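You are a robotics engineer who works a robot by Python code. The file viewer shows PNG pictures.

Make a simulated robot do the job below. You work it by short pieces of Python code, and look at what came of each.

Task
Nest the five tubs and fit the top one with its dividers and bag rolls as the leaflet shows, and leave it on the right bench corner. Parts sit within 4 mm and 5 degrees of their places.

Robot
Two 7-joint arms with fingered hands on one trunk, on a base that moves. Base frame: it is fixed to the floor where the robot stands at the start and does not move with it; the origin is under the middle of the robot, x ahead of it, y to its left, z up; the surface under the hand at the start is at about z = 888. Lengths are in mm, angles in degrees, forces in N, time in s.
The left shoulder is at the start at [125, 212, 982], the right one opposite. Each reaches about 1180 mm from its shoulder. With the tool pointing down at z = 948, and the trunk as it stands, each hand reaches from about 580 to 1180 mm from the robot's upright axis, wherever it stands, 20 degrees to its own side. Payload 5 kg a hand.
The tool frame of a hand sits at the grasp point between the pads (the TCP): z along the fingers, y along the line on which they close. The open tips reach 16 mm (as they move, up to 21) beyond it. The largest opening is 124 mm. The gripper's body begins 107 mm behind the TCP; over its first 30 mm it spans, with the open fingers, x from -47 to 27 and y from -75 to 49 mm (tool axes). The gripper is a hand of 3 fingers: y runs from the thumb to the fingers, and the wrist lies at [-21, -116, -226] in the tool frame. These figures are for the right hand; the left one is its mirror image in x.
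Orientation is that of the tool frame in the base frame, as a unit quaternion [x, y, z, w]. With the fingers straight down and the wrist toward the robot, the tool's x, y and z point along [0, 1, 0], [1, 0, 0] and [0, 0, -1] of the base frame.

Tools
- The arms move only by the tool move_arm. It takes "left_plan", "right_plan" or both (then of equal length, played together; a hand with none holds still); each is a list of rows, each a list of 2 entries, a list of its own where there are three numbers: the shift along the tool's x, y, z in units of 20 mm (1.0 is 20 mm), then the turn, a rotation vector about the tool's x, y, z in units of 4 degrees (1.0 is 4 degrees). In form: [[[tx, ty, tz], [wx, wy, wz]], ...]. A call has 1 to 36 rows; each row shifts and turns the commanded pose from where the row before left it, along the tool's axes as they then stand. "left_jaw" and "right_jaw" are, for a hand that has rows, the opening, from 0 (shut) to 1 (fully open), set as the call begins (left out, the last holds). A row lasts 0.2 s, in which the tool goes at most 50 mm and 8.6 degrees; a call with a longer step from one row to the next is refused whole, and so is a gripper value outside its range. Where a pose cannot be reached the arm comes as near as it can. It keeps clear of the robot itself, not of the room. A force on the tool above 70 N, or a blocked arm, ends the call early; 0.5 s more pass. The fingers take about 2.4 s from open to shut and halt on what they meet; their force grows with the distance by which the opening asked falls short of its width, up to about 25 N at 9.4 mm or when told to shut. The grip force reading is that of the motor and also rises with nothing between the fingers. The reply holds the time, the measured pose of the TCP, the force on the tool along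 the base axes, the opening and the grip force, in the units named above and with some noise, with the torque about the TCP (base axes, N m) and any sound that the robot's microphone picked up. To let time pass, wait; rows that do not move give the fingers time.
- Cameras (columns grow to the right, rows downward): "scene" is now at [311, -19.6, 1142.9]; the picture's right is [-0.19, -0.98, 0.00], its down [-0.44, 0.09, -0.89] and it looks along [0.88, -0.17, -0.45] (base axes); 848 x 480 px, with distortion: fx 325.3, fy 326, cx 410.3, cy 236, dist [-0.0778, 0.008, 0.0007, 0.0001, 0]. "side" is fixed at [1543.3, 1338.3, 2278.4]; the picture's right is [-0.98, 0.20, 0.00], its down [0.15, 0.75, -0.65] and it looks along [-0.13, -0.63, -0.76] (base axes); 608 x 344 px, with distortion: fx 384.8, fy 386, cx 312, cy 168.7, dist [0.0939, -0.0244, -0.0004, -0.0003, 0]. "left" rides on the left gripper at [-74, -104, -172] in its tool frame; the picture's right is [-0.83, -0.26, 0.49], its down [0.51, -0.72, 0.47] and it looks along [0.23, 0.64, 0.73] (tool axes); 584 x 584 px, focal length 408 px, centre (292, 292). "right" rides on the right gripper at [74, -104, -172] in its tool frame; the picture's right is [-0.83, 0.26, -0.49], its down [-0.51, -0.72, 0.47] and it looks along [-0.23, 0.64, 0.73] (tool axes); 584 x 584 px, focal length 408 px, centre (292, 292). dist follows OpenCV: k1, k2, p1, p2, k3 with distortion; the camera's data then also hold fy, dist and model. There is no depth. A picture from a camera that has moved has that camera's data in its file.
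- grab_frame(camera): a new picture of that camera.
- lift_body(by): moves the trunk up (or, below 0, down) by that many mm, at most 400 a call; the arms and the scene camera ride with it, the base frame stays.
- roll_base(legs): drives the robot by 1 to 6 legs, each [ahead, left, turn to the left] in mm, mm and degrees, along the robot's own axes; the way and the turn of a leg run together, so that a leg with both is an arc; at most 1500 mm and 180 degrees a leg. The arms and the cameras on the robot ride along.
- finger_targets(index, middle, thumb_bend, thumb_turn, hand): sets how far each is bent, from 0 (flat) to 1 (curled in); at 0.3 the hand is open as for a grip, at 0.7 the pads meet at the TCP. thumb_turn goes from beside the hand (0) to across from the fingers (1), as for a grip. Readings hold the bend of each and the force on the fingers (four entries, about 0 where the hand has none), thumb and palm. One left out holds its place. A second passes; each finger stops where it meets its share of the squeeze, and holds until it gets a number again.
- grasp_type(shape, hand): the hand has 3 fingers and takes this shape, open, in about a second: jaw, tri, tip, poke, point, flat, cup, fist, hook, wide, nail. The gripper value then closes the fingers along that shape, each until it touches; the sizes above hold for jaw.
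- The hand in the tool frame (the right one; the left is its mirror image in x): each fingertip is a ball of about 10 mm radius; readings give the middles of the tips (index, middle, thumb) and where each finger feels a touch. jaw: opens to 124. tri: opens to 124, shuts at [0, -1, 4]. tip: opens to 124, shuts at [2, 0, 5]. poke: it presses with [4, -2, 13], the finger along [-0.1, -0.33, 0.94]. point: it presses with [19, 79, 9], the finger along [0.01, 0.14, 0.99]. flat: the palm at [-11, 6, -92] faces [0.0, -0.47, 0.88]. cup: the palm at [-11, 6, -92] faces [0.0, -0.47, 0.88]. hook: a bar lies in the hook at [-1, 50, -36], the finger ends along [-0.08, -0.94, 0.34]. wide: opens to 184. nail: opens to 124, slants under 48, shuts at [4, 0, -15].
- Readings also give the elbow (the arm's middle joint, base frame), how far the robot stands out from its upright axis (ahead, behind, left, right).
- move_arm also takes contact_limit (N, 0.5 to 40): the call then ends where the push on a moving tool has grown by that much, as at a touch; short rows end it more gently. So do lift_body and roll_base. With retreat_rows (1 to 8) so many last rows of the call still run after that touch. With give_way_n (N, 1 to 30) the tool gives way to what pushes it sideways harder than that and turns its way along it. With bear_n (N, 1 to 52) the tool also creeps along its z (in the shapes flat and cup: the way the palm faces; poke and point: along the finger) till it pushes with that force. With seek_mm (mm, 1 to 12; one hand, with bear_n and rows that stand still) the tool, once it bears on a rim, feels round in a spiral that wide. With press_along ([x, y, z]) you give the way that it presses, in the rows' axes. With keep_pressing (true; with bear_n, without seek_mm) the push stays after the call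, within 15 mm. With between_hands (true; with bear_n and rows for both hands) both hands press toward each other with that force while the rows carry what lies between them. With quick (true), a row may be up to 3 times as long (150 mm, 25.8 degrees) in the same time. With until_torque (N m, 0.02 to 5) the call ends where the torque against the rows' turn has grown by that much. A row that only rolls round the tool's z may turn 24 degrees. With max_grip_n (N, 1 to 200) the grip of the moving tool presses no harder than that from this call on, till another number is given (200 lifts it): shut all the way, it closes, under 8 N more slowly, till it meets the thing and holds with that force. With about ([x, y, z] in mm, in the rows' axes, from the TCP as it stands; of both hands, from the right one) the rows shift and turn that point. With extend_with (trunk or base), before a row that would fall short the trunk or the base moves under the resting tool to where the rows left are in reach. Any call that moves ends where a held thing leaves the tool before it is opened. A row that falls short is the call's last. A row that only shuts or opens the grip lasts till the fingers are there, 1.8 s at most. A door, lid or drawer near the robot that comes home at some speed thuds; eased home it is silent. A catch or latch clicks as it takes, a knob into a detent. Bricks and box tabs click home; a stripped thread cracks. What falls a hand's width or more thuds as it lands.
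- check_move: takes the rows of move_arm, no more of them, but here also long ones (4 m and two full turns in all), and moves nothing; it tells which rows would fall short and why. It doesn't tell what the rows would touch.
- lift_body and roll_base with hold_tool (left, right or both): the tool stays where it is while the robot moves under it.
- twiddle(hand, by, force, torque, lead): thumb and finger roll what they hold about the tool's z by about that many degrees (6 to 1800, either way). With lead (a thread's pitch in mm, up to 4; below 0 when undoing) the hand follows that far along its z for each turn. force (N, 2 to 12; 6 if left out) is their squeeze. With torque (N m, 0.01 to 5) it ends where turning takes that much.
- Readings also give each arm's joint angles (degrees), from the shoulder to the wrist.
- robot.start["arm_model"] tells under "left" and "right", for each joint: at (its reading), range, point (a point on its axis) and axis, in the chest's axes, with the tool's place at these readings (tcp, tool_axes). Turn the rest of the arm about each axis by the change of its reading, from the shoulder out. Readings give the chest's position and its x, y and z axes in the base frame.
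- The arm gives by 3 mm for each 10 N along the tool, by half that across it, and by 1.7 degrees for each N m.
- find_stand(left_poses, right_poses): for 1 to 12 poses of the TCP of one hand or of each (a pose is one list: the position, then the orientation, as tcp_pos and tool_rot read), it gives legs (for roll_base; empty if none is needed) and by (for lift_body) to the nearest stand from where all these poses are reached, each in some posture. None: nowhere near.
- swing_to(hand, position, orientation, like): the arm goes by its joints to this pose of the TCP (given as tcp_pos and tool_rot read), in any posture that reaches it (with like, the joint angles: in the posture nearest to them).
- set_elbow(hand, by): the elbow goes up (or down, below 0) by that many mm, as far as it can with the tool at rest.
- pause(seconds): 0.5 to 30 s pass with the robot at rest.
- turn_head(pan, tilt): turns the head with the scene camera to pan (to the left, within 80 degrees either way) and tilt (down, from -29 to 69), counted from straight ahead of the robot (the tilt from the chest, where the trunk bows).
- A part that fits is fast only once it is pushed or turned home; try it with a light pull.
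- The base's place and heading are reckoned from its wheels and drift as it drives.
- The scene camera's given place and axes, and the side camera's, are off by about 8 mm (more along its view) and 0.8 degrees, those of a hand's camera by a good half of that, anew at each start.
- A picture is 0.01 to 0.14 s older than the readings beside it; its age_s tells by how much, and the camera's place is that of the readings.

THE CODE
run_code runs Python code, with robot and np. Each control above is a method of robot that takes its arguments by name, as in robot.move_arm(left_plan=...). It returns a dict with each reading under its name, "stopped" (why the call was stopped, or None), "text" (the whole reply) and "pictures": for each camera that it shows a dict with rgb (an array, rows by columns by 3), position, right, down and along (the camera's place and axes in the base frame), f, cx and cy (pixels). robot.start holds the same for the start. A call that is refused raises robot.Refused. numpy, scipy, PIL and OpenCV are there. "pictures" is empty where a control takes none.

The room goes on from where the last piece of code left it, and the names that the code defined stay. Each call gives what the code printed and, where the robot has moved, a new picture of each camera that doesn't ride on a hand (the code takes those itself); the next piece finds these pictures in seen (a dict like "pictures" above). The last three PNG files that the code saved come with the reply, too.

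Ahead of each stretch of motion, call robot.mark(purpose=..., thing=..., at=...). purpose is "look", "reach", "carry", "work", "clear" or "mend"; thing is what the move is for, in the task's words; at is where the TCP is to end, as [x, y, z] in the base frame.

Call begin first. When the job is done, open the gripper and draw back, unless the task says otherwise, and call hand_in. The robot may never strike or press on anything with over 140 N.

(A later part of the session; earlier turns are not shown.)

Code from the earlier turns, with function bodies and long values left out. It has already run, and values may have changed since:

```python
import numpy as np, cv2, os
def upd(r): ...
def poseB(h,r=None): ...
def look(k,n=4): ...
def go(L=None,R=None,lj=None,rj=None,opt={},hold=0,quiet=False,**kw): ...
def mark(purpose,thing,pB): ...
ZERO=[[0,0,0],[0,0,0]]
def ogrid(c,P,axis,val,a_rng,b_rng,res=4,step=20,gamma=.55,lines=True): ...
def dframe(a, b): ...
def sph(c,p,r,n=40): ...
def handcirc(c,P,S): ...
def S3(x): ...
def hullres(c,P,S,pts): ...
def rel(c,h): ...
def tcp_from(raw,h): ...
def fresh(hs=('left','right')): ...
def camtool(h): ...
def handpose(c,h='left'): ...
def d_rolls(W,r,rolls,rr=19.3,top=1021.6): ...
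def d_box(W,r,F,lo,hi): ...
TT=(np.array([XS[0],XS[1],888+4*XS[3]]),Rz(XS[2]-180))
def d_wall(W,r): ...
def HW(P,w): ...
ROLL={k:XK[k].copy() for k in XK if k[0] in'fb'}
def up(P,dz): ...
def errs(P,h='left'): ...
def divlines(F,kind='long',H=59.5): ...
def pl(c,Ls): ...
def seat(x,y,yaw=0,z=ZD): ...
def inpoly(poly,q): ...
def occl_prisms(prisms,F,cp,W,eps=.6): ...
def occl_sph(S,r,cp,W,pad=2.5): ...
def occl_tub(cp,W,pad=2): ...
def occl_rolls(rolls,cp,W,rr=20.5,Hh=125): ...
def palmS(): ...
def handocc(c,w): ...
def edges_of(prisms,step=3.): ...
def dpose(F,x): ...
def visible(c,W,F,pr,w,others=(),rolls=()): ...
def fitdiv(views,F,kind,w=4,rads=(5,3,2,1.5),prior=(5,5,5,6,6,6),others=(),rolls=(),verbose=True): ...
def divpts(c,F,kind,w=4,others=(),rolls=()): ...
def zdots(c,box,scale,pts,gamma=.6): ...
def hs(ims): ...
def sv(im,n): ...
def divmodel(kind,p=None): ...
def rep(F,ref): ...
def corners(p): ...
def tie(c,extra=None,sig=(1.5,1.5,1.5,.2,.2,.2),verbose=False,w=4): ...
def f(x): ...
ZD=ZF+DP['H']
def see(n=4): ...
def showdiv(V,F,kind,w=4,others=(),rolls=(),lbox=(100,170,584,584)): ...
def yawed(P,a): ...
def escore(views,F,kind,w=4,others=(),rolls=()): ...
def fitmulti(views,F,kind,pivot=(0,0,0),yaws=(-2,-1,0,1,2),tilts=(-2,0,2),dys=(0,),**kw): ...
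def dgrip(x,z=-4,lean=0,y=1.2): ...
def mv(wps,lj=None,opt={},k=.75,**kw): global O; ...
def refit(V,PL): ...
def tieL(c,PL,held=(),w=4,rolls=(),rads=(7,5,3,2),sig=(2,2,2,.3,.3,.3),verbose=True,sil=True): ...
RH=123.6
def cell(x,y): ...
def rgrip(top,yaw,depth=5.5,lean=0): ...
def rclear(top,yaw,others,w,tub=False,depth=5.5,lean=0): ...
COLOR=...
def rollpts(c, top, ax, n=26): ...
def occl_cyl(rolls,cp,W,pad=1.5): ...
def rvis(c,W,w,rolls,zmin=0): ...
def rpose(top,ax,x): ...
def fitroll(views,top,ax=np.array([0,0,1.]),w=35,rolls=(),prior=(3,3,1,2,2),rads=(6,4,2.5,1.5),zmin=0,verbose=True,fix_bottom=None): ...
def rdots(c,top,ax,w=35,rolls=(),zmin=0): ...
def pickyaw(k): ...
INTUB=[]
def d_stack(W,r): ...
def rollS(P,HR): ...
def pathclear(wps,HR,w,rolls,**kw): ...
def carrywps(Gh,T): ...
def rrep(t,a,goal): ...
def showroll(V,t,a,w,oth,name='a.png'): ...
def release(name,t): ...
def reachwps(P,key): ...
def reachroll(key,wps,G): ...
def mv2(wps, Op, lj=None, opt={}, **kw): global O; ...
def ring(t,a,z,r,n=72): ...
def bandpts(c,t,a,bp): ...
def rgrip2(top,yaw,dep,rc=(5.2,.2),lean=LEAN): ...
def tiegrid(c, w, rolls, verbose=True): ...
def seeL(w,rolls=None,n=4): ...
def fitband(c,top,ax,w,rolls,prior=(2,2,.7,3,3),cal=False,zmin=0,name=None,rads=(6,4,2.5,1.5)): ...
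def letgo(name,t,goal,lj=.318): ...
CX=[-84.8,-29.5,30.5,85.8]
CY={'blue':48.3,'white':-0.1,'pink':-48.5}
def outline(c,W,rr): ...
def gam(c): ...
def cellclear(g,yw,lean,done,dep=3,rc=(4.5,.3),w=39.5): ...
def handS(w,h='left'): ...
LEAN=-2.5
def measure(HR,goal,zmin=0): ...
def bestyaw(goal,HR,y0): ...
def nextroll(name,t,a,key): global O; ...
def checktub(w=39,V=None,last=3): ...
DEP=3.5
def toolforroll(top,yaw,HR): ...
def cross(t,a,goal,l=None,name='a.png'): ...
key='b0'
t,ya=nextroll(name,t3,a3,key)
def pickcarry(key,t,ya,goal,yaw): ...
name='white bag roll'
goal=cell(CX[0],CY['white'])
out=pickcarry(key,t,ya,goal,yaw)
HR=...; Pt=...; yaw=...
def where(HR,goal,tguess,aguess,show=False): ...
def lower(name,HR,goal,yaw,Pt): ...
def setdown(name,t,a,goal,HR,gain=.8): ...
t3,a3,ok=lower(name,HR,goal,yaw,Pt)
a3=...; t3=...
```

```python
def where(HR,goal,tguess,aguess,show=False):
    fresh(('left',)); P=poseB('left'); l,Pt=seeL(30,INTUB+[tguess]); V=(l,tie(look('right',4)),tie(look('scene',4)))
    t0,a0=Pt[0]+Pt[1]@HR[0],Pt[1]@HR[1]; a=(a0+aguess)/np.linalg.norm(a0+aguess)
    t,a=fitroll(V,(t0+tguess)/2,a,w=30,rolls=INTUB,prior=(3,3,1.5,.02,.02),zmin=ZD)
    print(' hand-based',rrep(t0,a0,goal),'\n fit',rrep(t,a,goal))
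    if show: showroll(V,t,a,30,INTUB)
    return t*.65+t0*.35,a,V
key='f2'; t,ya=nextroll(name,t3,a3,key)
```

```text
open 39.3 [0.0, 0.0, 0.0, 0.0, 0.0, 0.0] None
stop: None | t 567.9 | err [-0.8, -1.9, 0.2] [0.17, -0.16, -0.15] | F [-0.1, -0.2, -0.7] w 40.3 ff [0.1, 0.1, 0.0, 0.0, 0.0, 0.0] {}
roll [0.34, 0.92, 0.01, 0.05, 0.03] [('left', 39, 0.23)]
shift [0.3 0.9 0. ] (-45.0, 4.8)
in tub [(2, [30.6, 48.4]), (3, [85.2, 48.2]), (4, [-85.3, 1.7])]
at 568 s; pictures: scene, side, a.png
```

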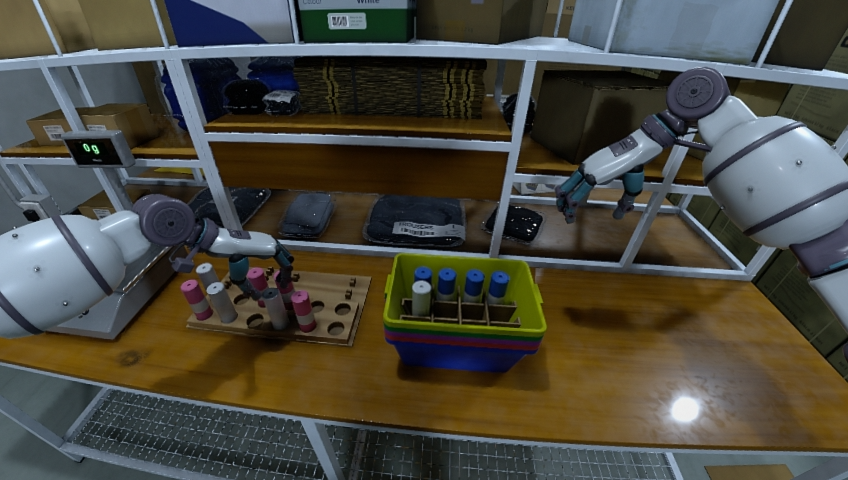

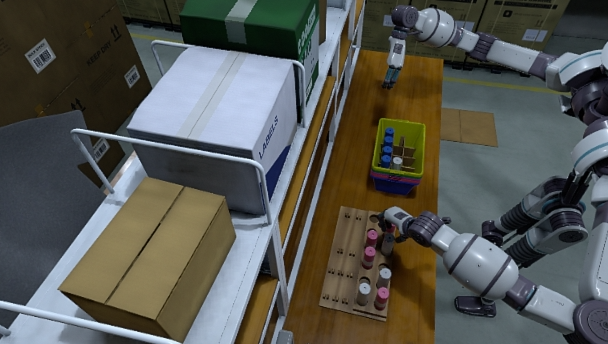

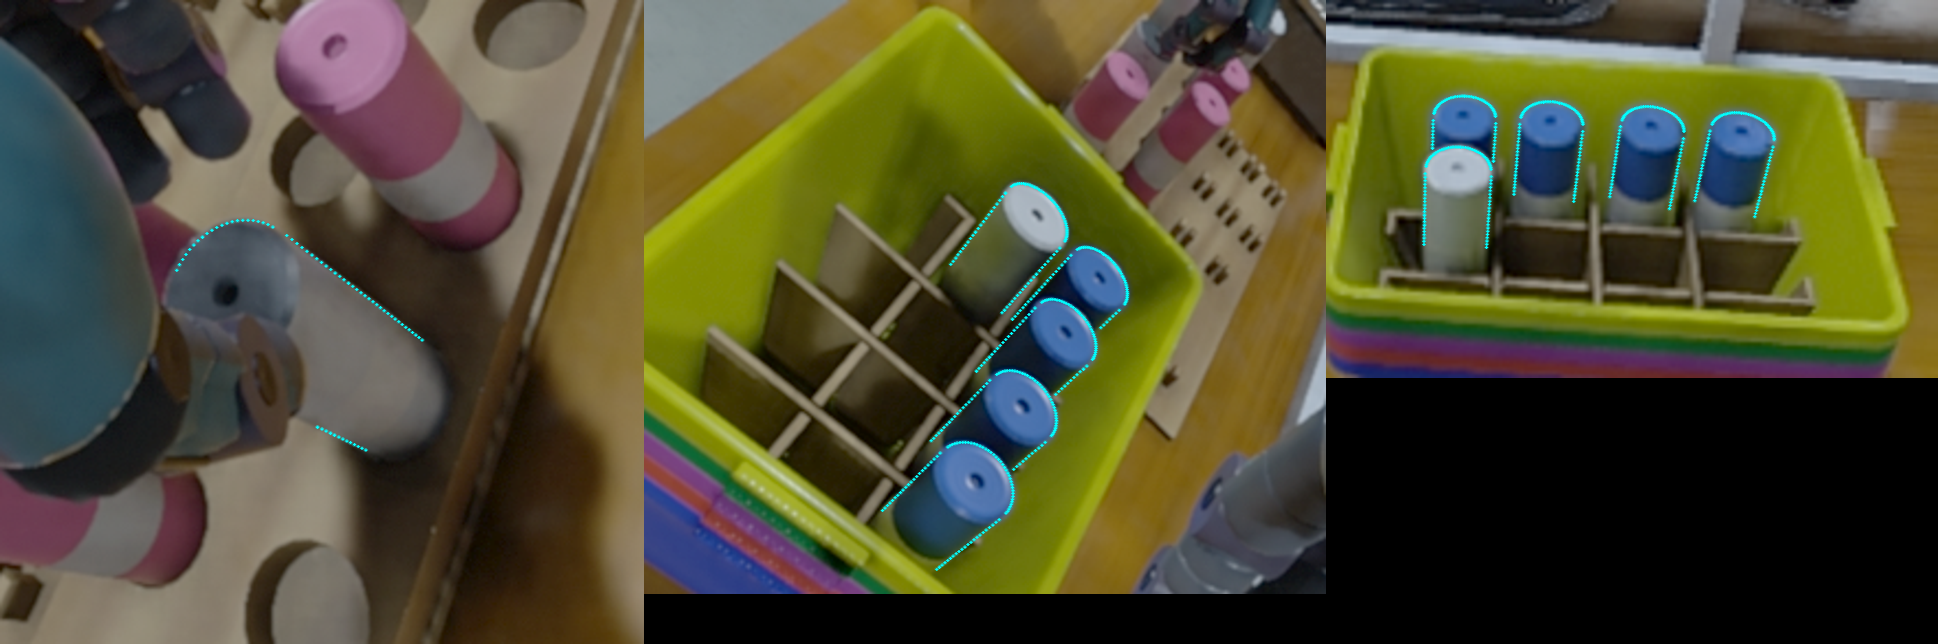

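```python
goal=cell(CX[1],-.4); yaw=-61
out=pickcarry(key,t,ya,goal,yaw)
if out and out[3]: HR,t2,a2,V,Pt=measure(out[0],goal,ZD); yaw=bestyaw(goal,HR,yaw)
```

```text
stop: None | t 569.5 | err [0.7, 1.1, 0.2] [-0.06, -0.12, 0.07] | F [-0.7, -0.1, -0.2] w 46.9 ff [0.0, 0.0, 0.1, 0.0, 0.0, 0.1] {}
grip 31.5 [3.8, 1.5, 0.1, 0.1, 5.0, 0.0] [[-4.6, 17.4, 5.0], [13.7, 19.1, 3.9], [2.4, -16.4, 3.6]]
clear (18, (26.9, [738.0, 964.0, 1224.0]), (3.1, [729.0, 1225.0, 1021.0]))
stop: None | t 575.3 | err [0.6, 0.8, 0.3] [-0.17, 0.2, 0.01] | F [0.1, 0.5, -1.5] w 27.8 ff [5.6, 3.2, 0.0, 0.0, 8.5, 0.0] {}
grid seen at [-0.15, 0.52, -1.39] 357 0.26
roll [0.17, -2.66, -1.94, 0.13, 0.55] [('left', 42, 0.24), ('right', 55, 0.18), ('scene', 65, 0.12)]
('top', [2.0, 0.2, 68.7], 'bottom', [2.0, -1.5, 68.7])
HR [ 5.5  1.4 -1.9] [1.3 1.6]
yaw (-61.0, 4.1, 52.7)
at 575 s; pictures: scene, side, a.png
```

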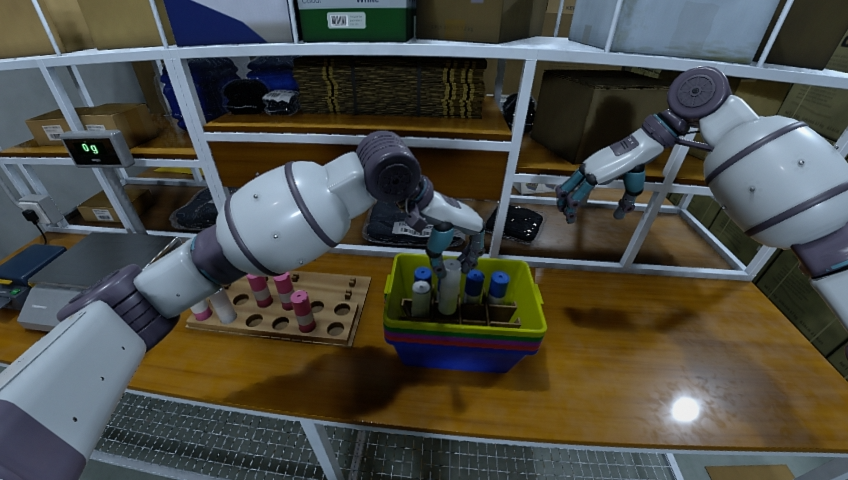

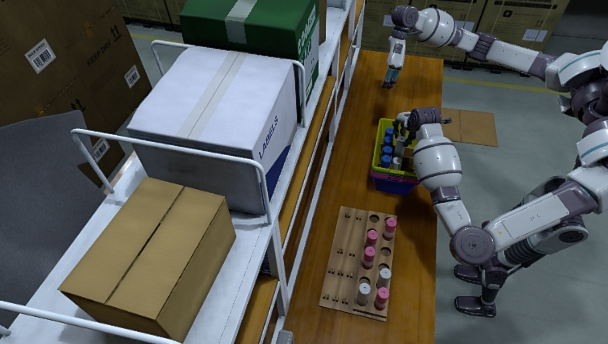

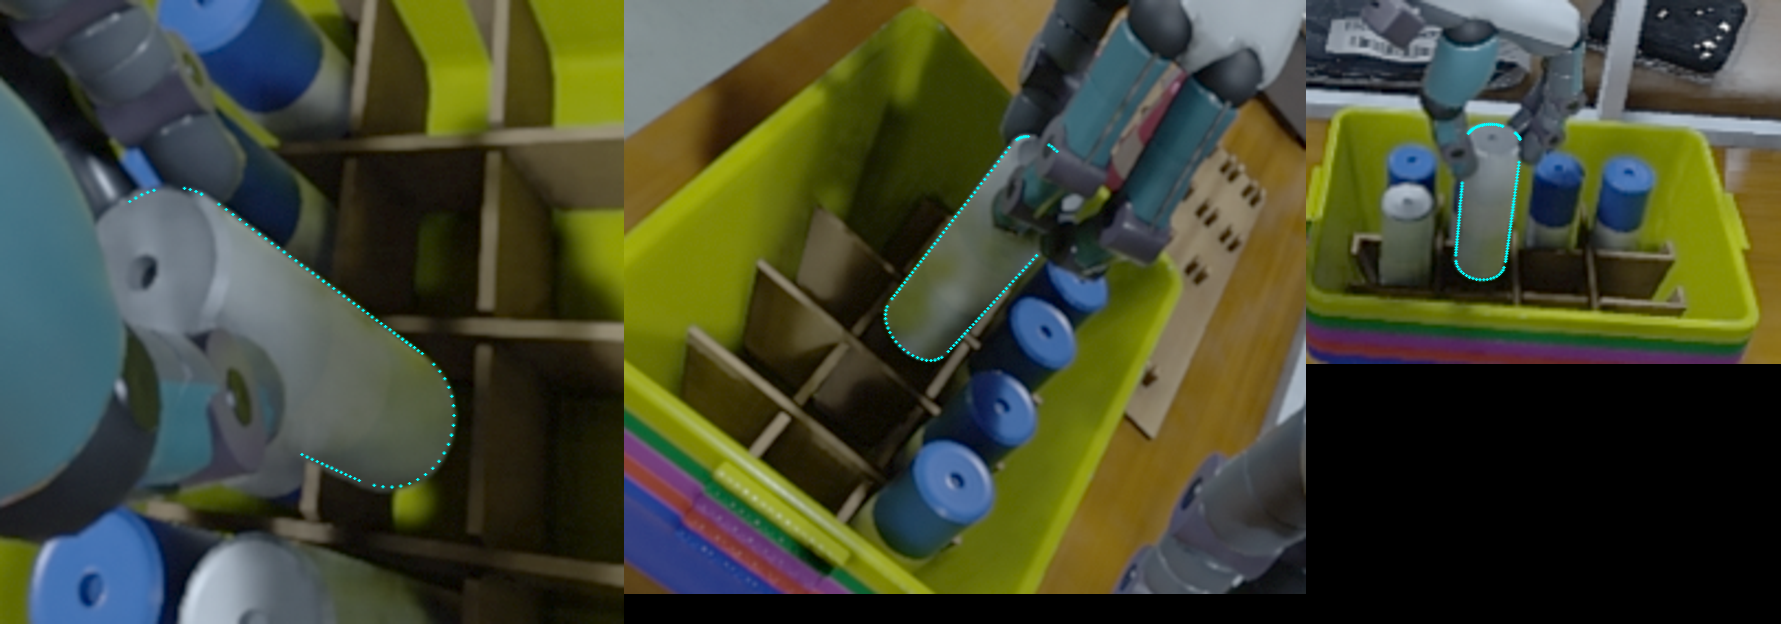

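```python
t3,a3,ok=lower(name,HR,goal,yaw,Pt)
if ok: t3,a3,r=setdown(name,t3,a3,goal,HR)
```

```text
None [0.2, -0.3, -1.2] [5.6, 3.2, 0.1, 0.0, 8.5, 0.1]
grid seen at [0.04, 0.28, -1.81] 333 0.3
roll [0.7, 0.05, -0.7, -0.0, 0.0] [('left', 17, 0.22), ('right', 24, 0.21), ('scene', 23, 0.31)]
 hand-based ('top', [-1.0, -0.1, 6.2], 'bottom', [-1.0, 0.1, 6.2]) 
 fit ('top', [-0.5, 0.6, 6.2], 'bottom', [-0.5, 0.7, 6.2])
shift [ 0.5 -0.4  0. ] h 5.6 stopped in row 3 (left hand):  [-0.1, 0.1, -0.7] [5.4, 3.2, 0.0, 0.1, 8.7, 0.0]
grid seen at [-0.35, 0.59, -0.04] 332 0.27
roll [0.25, -0.79, 0.39, -0.0, 0.0] [('left', 16, 0.12), ('right', 19, 0.13), ('scene', 29, 0.23)]
 hand-based ('top', [1.1, -0.6, -0.0], 'bottom', [1.2, -0.2, -0.0]) 
 fit ('top', [1.3, -0.1, 0.7], 'bottom', [1.3, 0.2, 0.7])
at 580 s; pictures: scene, side, a.png
```

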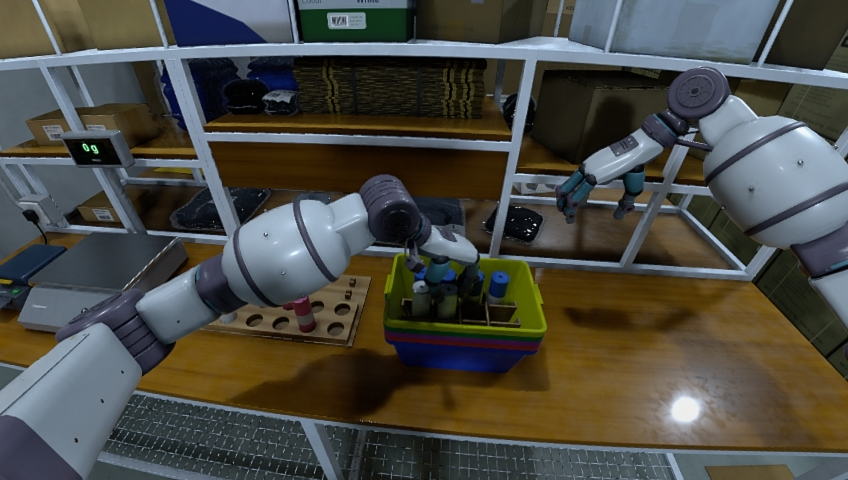

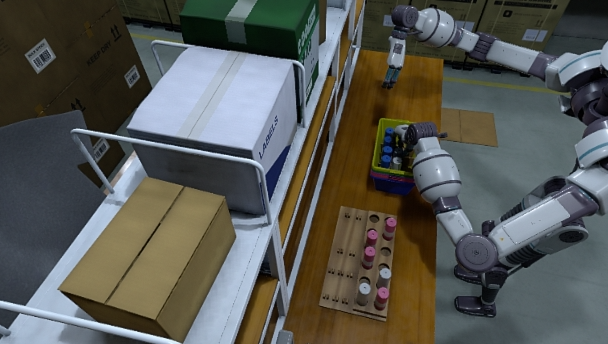

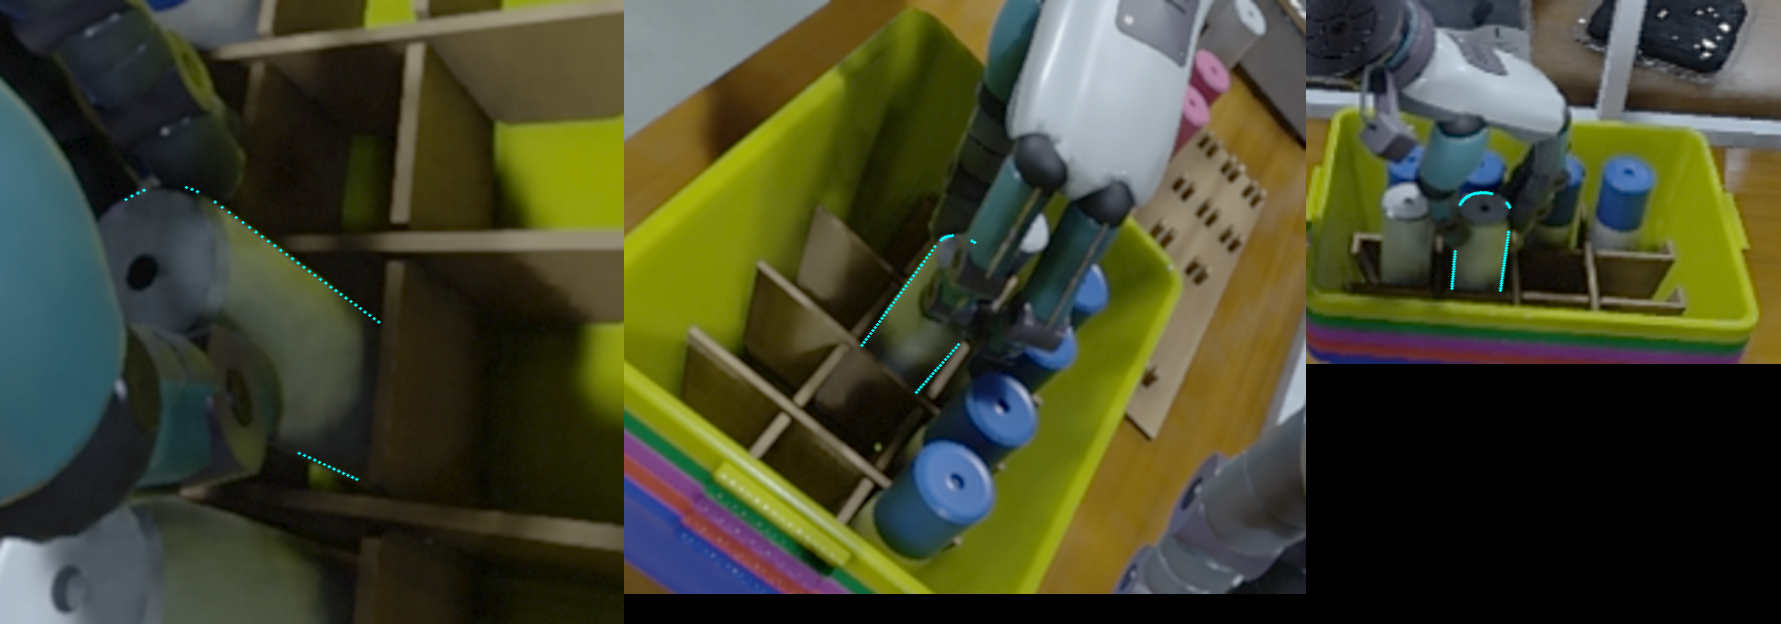

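```python
print(pickyaw('f4'),pickyaw('b5')); key='f4'; t,ya=nextroll(name,t3,a3,key)
```

```text
(-60.0, 8.0) (-60.0, 8.0)
open 39.2 [0.1, 0.0, 0.1, 0.0, 0.0, 0.1] None
stop: None | t 585.3 | err [-4.5, -1.5, -2.7] [0.06, 0.29, 0.0] | F [0.5, -0.6, 0.9] w 39.0 ff [0.1, 0.1, 0.0, 0.0, 0.1, 0.1] {}
roll [-1.26, 0.8, 0.0, 0.02, 0.05] [('left', 40, 0.25)]
shift [-1.3  0.8  0. ] (-60.0, 8.0)
in tub [(3, [85.3, 48.2]), (4, [-85.2, 1.8]), (5, [-28.8, -0.1])]
at 585 s; pictures: scene, side, a.png
```

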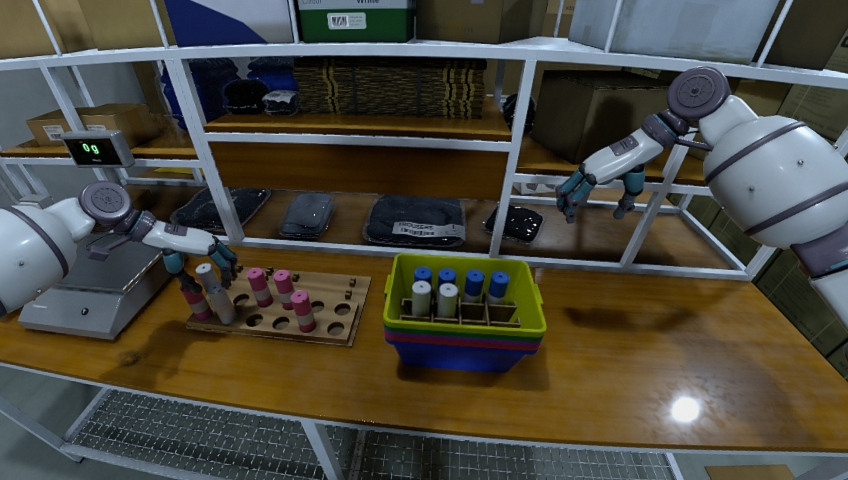

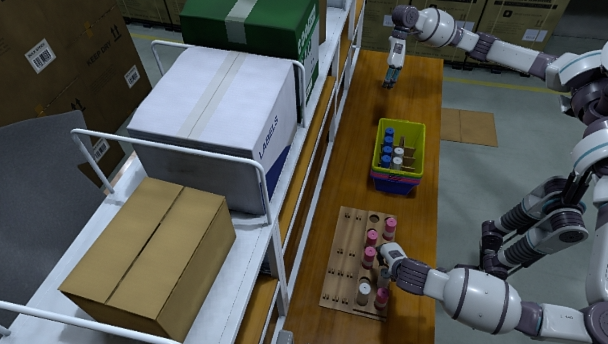

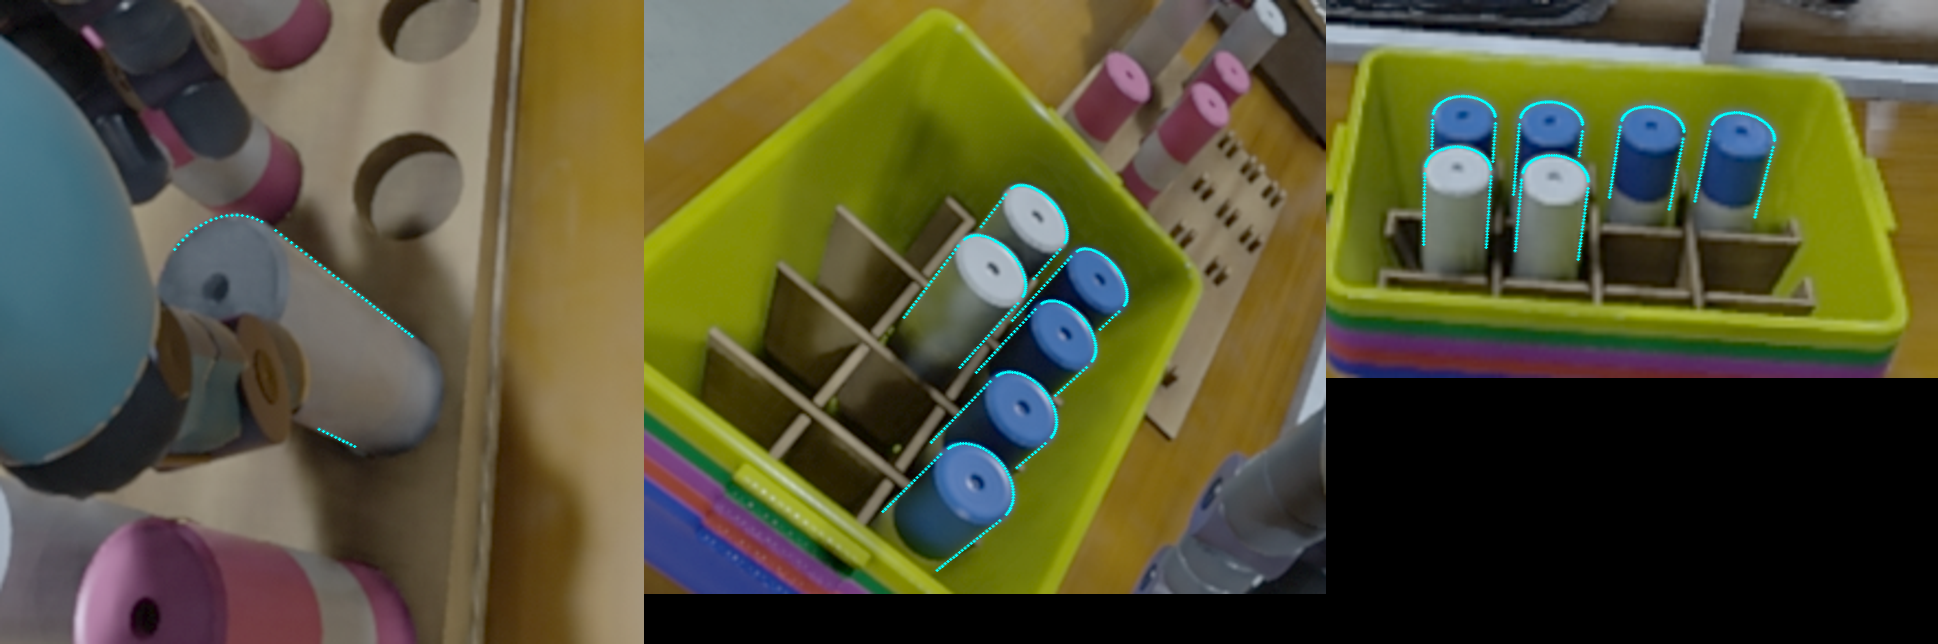

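```python
goal=cell(30.2,-.4); yaw=-59
out=pickcarry(key,t,ya,goal,yaw)
if out and out[3]: HR,t2,a2,V,Pt=measure(out[0],goal,ZD); yaw=bestyaw(goal,HR,yaw)
```

```text
stop: None | t 586.9 | err [1.5, -0.4, 3.2] [0.12, -0.25, 0.04] | F [0.7, 0.0, 0.0] w 45.0 ff [0.1, 0.0, 0.0, 0.0, 0.0, 0.0] {}
grip 30.3 [3.3, 3.2, 0.0, 0.0, 6.4, 0.0] [[-4.1, 17.4, 5.2], [12.3, 19.8, 4.8], [1.8, -17.5, 4.9]]
clear (22, (27.1, [738.0, 971.0, 1225.0]), (10.2, [745.0, 765.0, 1175.0]))
stop: None | t 593.2 | err [1.7, 0.5, 1.9] [-0.42, 0.29, -0.25] | F [0.1, -0.2, -0.9] w 29.2 ff [4.8, 5.1, 0.0, 0.1, 8.8, 0.1] {}
grid seen at [-0.46, -0.17, -0.02] 219 0.19
roll [0.36, -1.9, -4.38, 0.21, 2.08] [('left', 43, 0.32), ('right', 59, 0.42), ('scene', 54, 0.25)]
('top', [1.9, 2.2, 66.5], 'bottom', [2.2, -3.0, 66.6])
HR [5.9 0.8 0.5] [2.5 2.5]
yaw (-60.0, 3.6, 52.7)
at 593 s; pictures: scene, side, a.png
```

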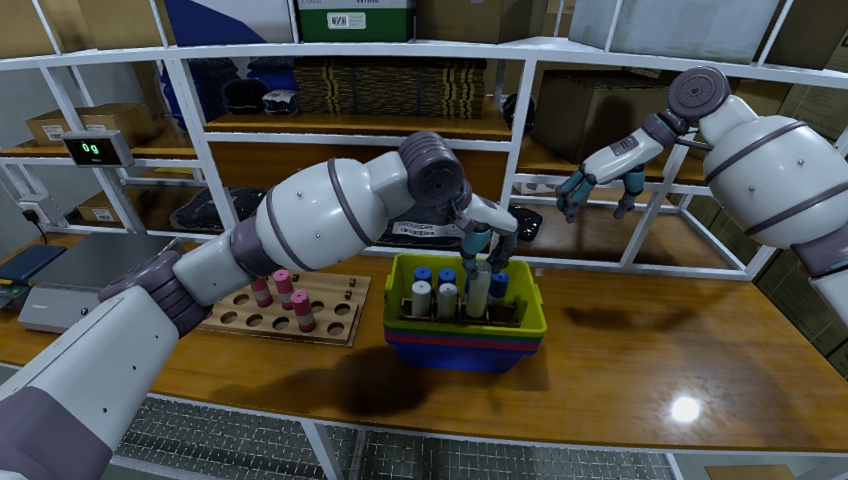

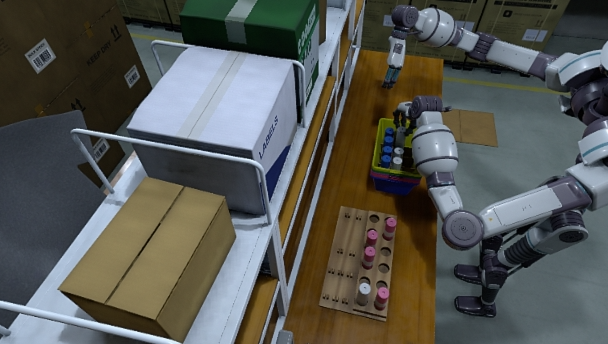

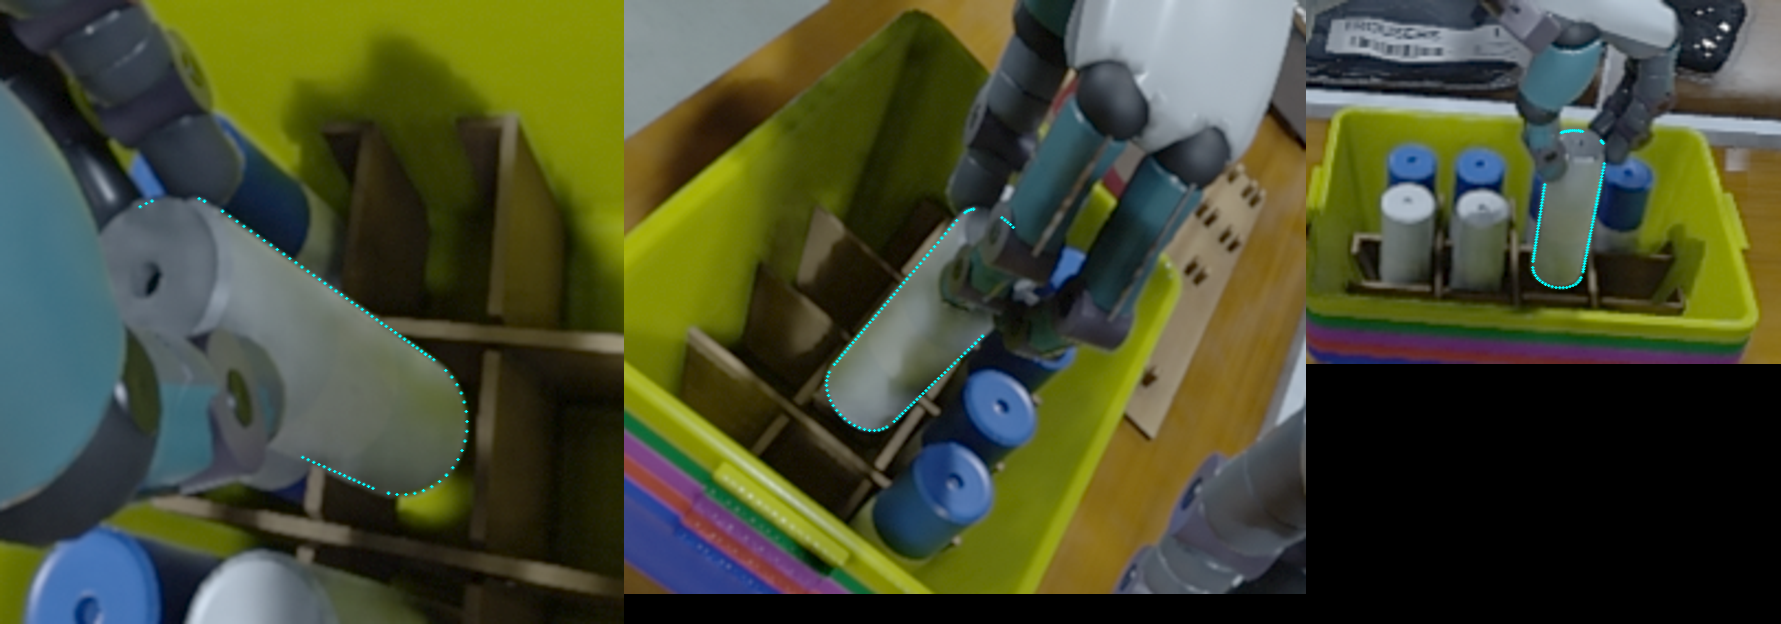

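```python
t3,a3,ok=lower(name,HR,goal,yaw,Pt)
if ok: t3,a3,r=setdown(name,t3,a3,goal,HR)
```

```text
None [0.7, 0.6, -0.9] [4.3, 6.2, 0.0, 0.0, 9.2, 0.1]
grid seen at [0.14, 0.22, -0.05] 208 0.2
roll [-0.23, 0.61, 2.14, 0.0, -0.0] [('left', 18, 0.34), ('right', 21, 0.34), ('scene', 30, 0.09)]
 hand-based ('top', [-0.8, -1.8, 7.3], 'bottom', [-1.0, -2.1, 7.3]) 
 fit ('top', [-1.0, -1.1, 9.6], 'bottom', [-1.1, -1.3, 9.6])
shift [0.8 1.2 0. ] h 8.2 stopped in row 4 (left hand):  [-0.8, 0.9, -1.6] [4.4, 6.6, 0.0, 0.0, 9.4, 0.0]
grid seen at [1.07, 0.64, 0.83] 204 0.23
roll [1.43, -0.05, 1.32, 0.0, -0.0] [('left', 15, 0.24), ('right', 15, 0.25), ('scene', 25, 0.16)]
 hand-based ('top', [-0.1, 0.8, -0.0], 'bottom', [-0.3, 0.8, -0.0]) 
 fit ('top', [0.0, 1.8, 1.6], 'bottom', [-0.2, 1.7, 1.6])
at 598 s; pictures: scene, side, a.png
```

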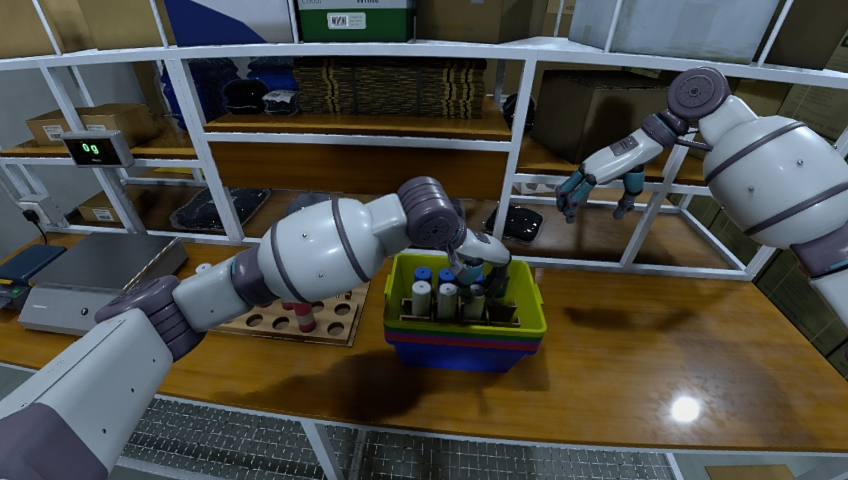

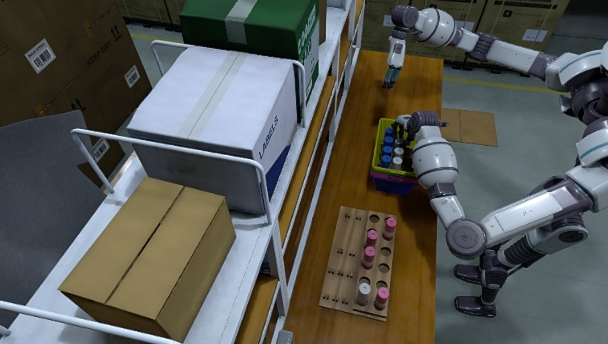

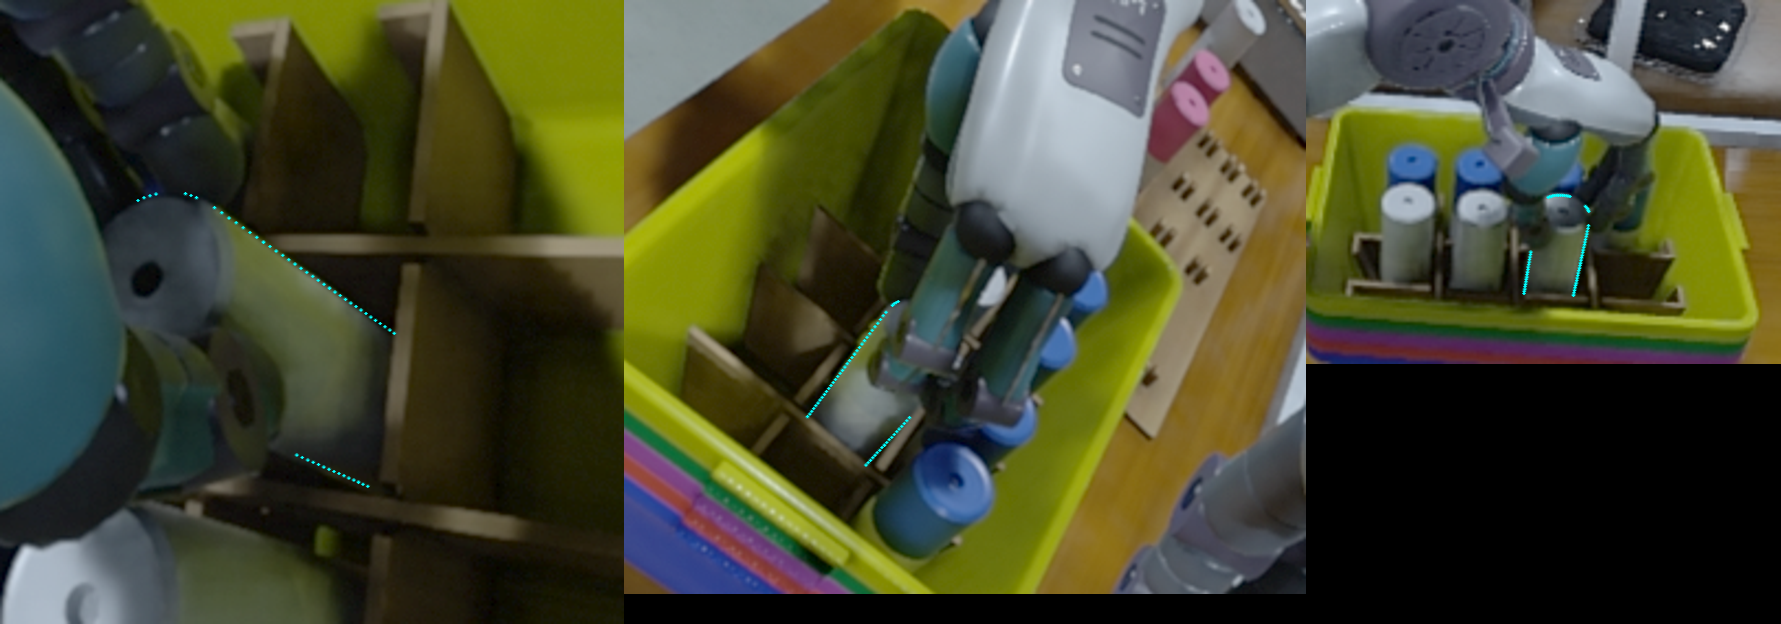

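```python
key='b5'; t,ya=nextroll(name,t3,a3,key)
```

```text
open 39.7 [0.1, 0.0, 0.0, 0.0, 0.1, 0.1] None
stop: None | t 603.6 | err [1.6, 0.8, 1.7] [0.2, -0.31, -0.06] | F [-0.3, 0.4, 0.4] w 39.4 ff [0.0, 0.0, 0.0, 0.0, 0.1, 0.0] {}
roll [0.74, 1.47, 0.02, 0.09, 0.03] [('left', 41, 0.46)]
shift [0.7 1.5 0. ] (-60.0, 8.0)
in tub [(4, [-85.4, 1.8]), (5, [-28.9, 0.0]), (6, [29.0, 2.7])]
at 604 s; pictures: scene, side, a.png
```

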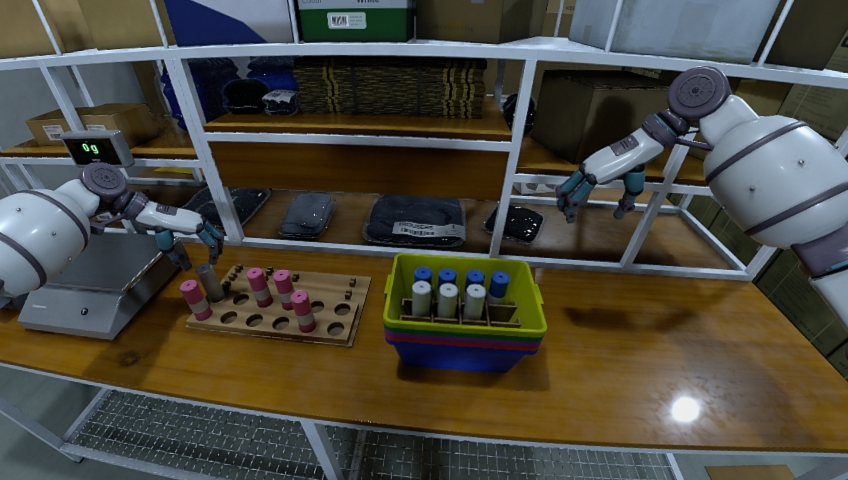

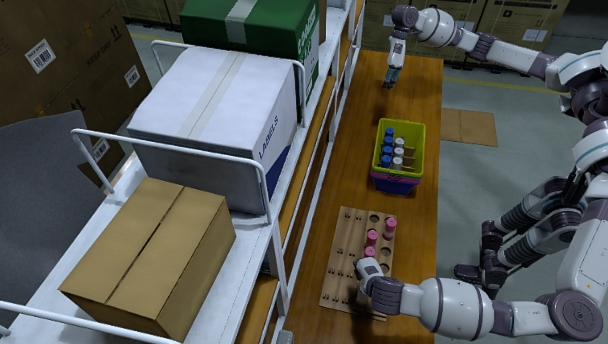

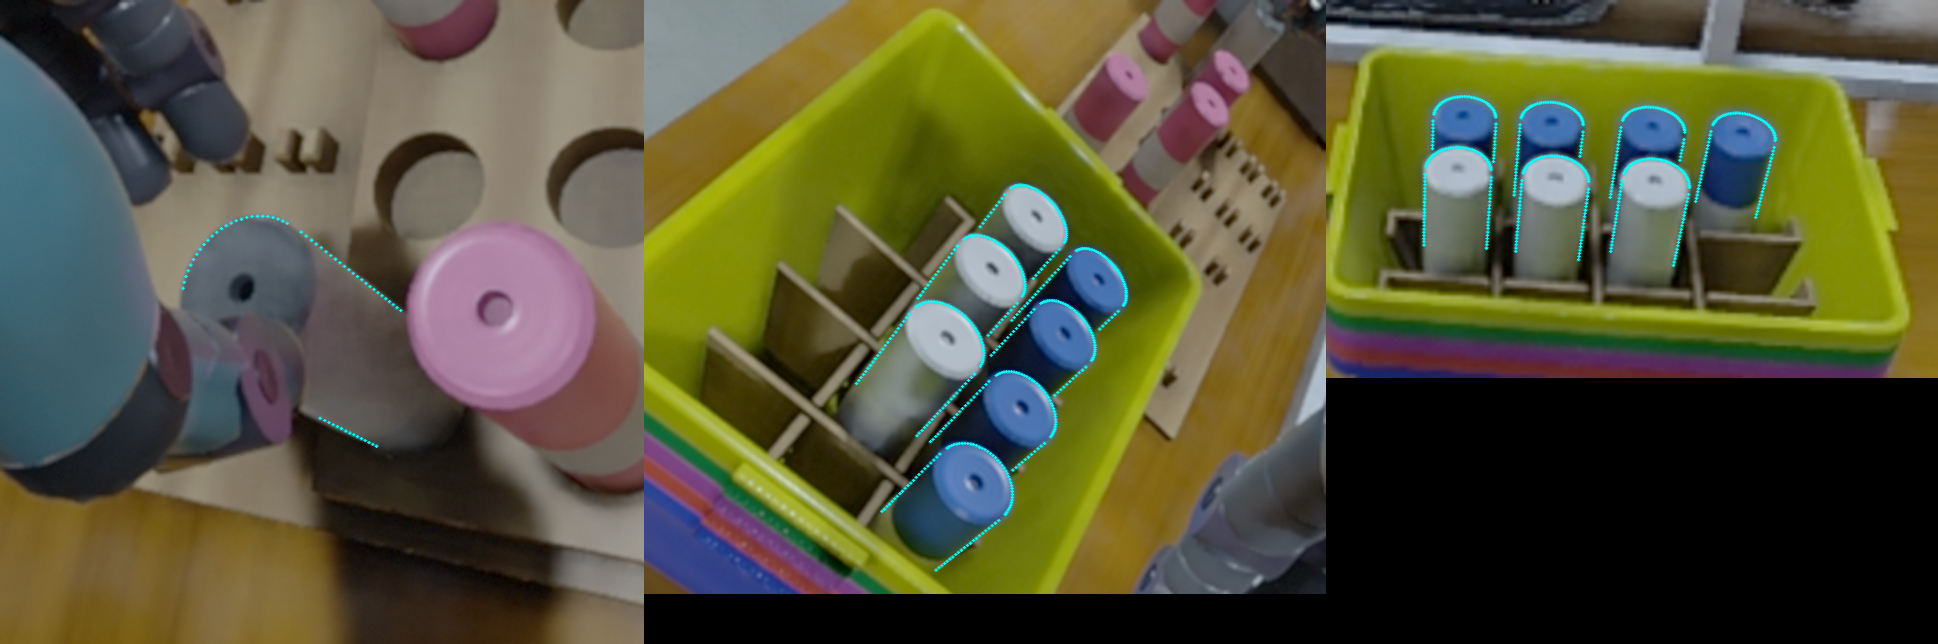

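```python
goal=cell(85.3,-1.0); yaw=-58; TILT=np.array([-1.2,-.6,0]); DEP=3.5
out=pickcarry(key,t,ya,goal,yaw)
if out and out[3]: HR,t2,a2,V,Pt=measure(out[0],goal,ZD); yaw=bestyaw(goal,HR,yaw)
```

```text
stop: None | t 605.1 | err [-0.1, -0.0, -0.7] [-0.33, 0.25, 0.01] | F [-0.3, 0.0, -0.7] w 46.2 ff [0.1, 0.1, 0.0, 0.0, 0.0, 0.1] {}
grip 32.7 [2.8, 2.3, 0.0, 0.0, 5.0, 0.1] [[-4.1, 16.8, 4.5], [12.1, 18.9, 3.6], [1.5, -18.0, 4.2]]
clear (25, (26.8, [758.0, 945.0, 1225.0]), (10.5, [745.0, 714.0, 1184.0]))
stop: None | t 612.3 | err [1.2, -3.0, -2.2] [0.22, 0.06, -0.05] | F [-0.4, 0.8, -1.1] w 29.2 ff [5.4, 4.9, 0.0, 0.1, 8.2, 0.0] {}
grid seen at [-0.38, -0.73, -0.04] 138 0.19
roll [-0.35, -1.21, 0.21, 0.9, 0.4] [('left', 49, 0.35), ('right', 33, 0.23), ('scene', 66, 0.14)]
('top', [3.4, 0.8, 67.1], 'bottom', [2.2, 0.5, 67.1])
HR [ 5.7 -0.1 -4.1] [0.7 2.2]
yaw (-57.0, 2.7, 2.7)
at 612 s; pictures: scene, side, a.png
```

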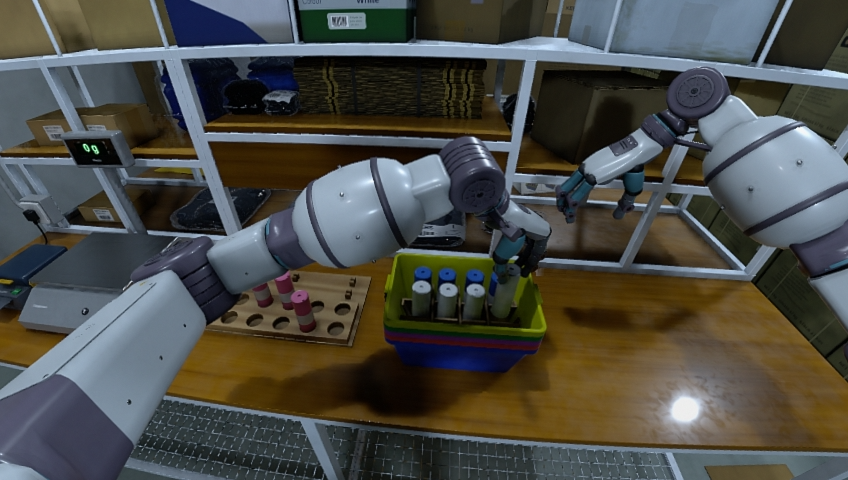

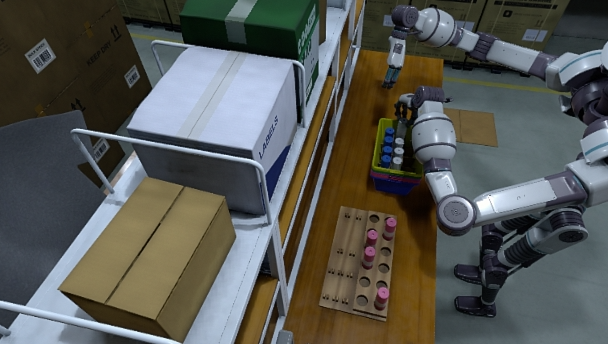

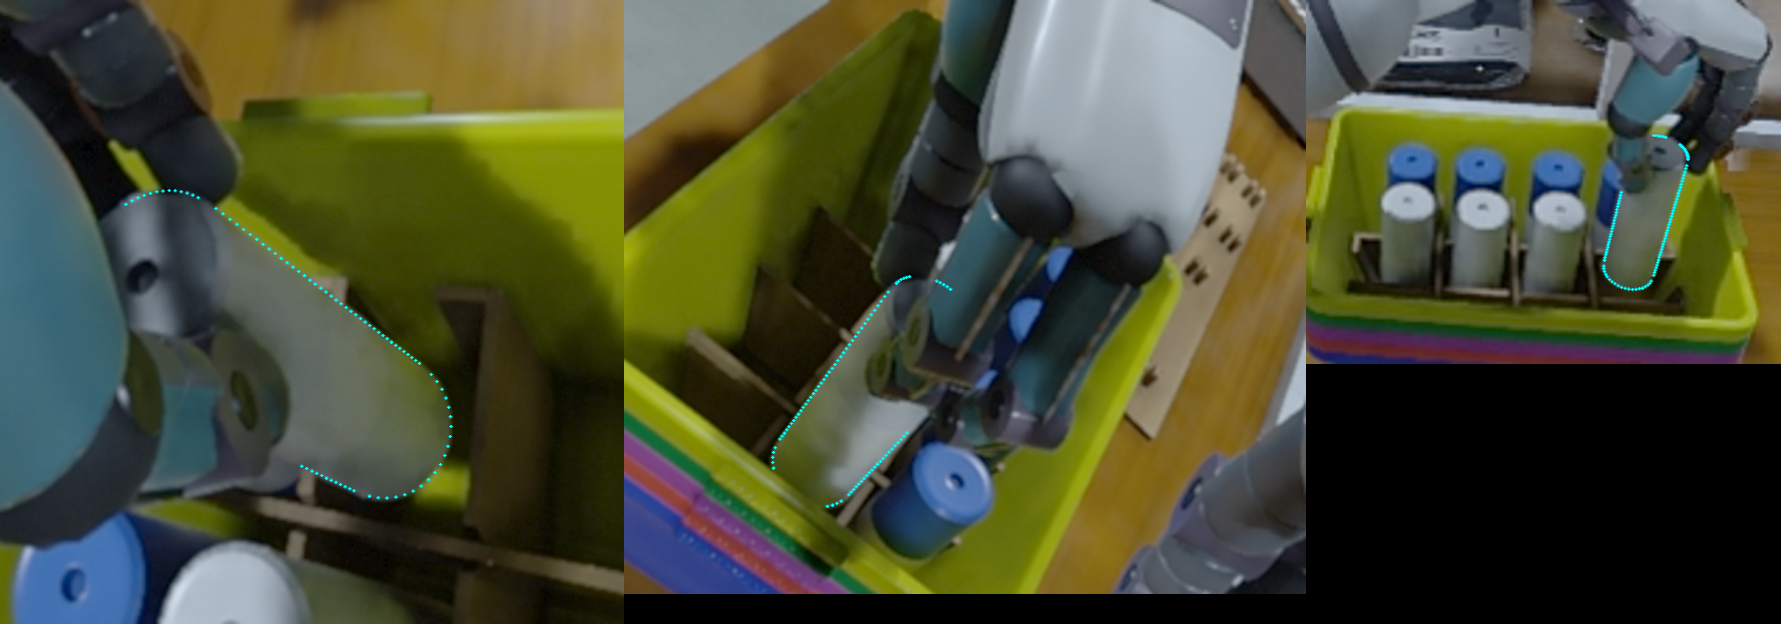

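```python
t3,a3,ok=lower(name,HR,goal,yaw,Pt)
if ok: t3,a3,r=setdown(name,t3,a3,goal,HR)
```

```text
None [-0.7, 0.7, -1.4] [4.6, 4.9, 0.0, 0.1, 8.0, 0.0]
grid seen at [-1.71, 0.16, -0.91] 95 0.16
roll [-0.44, 0.02, -0.15, -0.0, 0.0] [('left', 16, 0.42), ('right', 21, 0.49), ('scene', 21, 0.34)]
 hand-based ('top', [-2.3, -2.5, 9.5], 'bottom', [-1.6, -1.9, 9.5]) 
 fit ('top', [-1.8, -2.0, 8.4], 'bottom', [-0.9, -1.4, 8.4])
shift [0.8 1.3 0. ] h 8.2 stopped in row 4 (left hand):  [0.5, 0.0, -0.2] [4.8, 5.1, 0.0, 0.1, 8.4, 0.0]
grid seen at [1.12, -1.5, -0.03] 44 0.19
roll [-0.43, 0.8, 1.91, -0.0, 0.0] [('left', 19, 0.47), ('right', 14, 0.42), ('scene', 13, 0.46)]
 hand-based ('top', [-3.9, -1.4, 0.6], 'bottom', [-3.5, -0.9, 0.6]) 
 fit ('top', [-3.3, -1.6, 2.5], 'bottom', [-2.7, -1.0, 2.5])
at 617 s; pictures: scene, side, a.png
```

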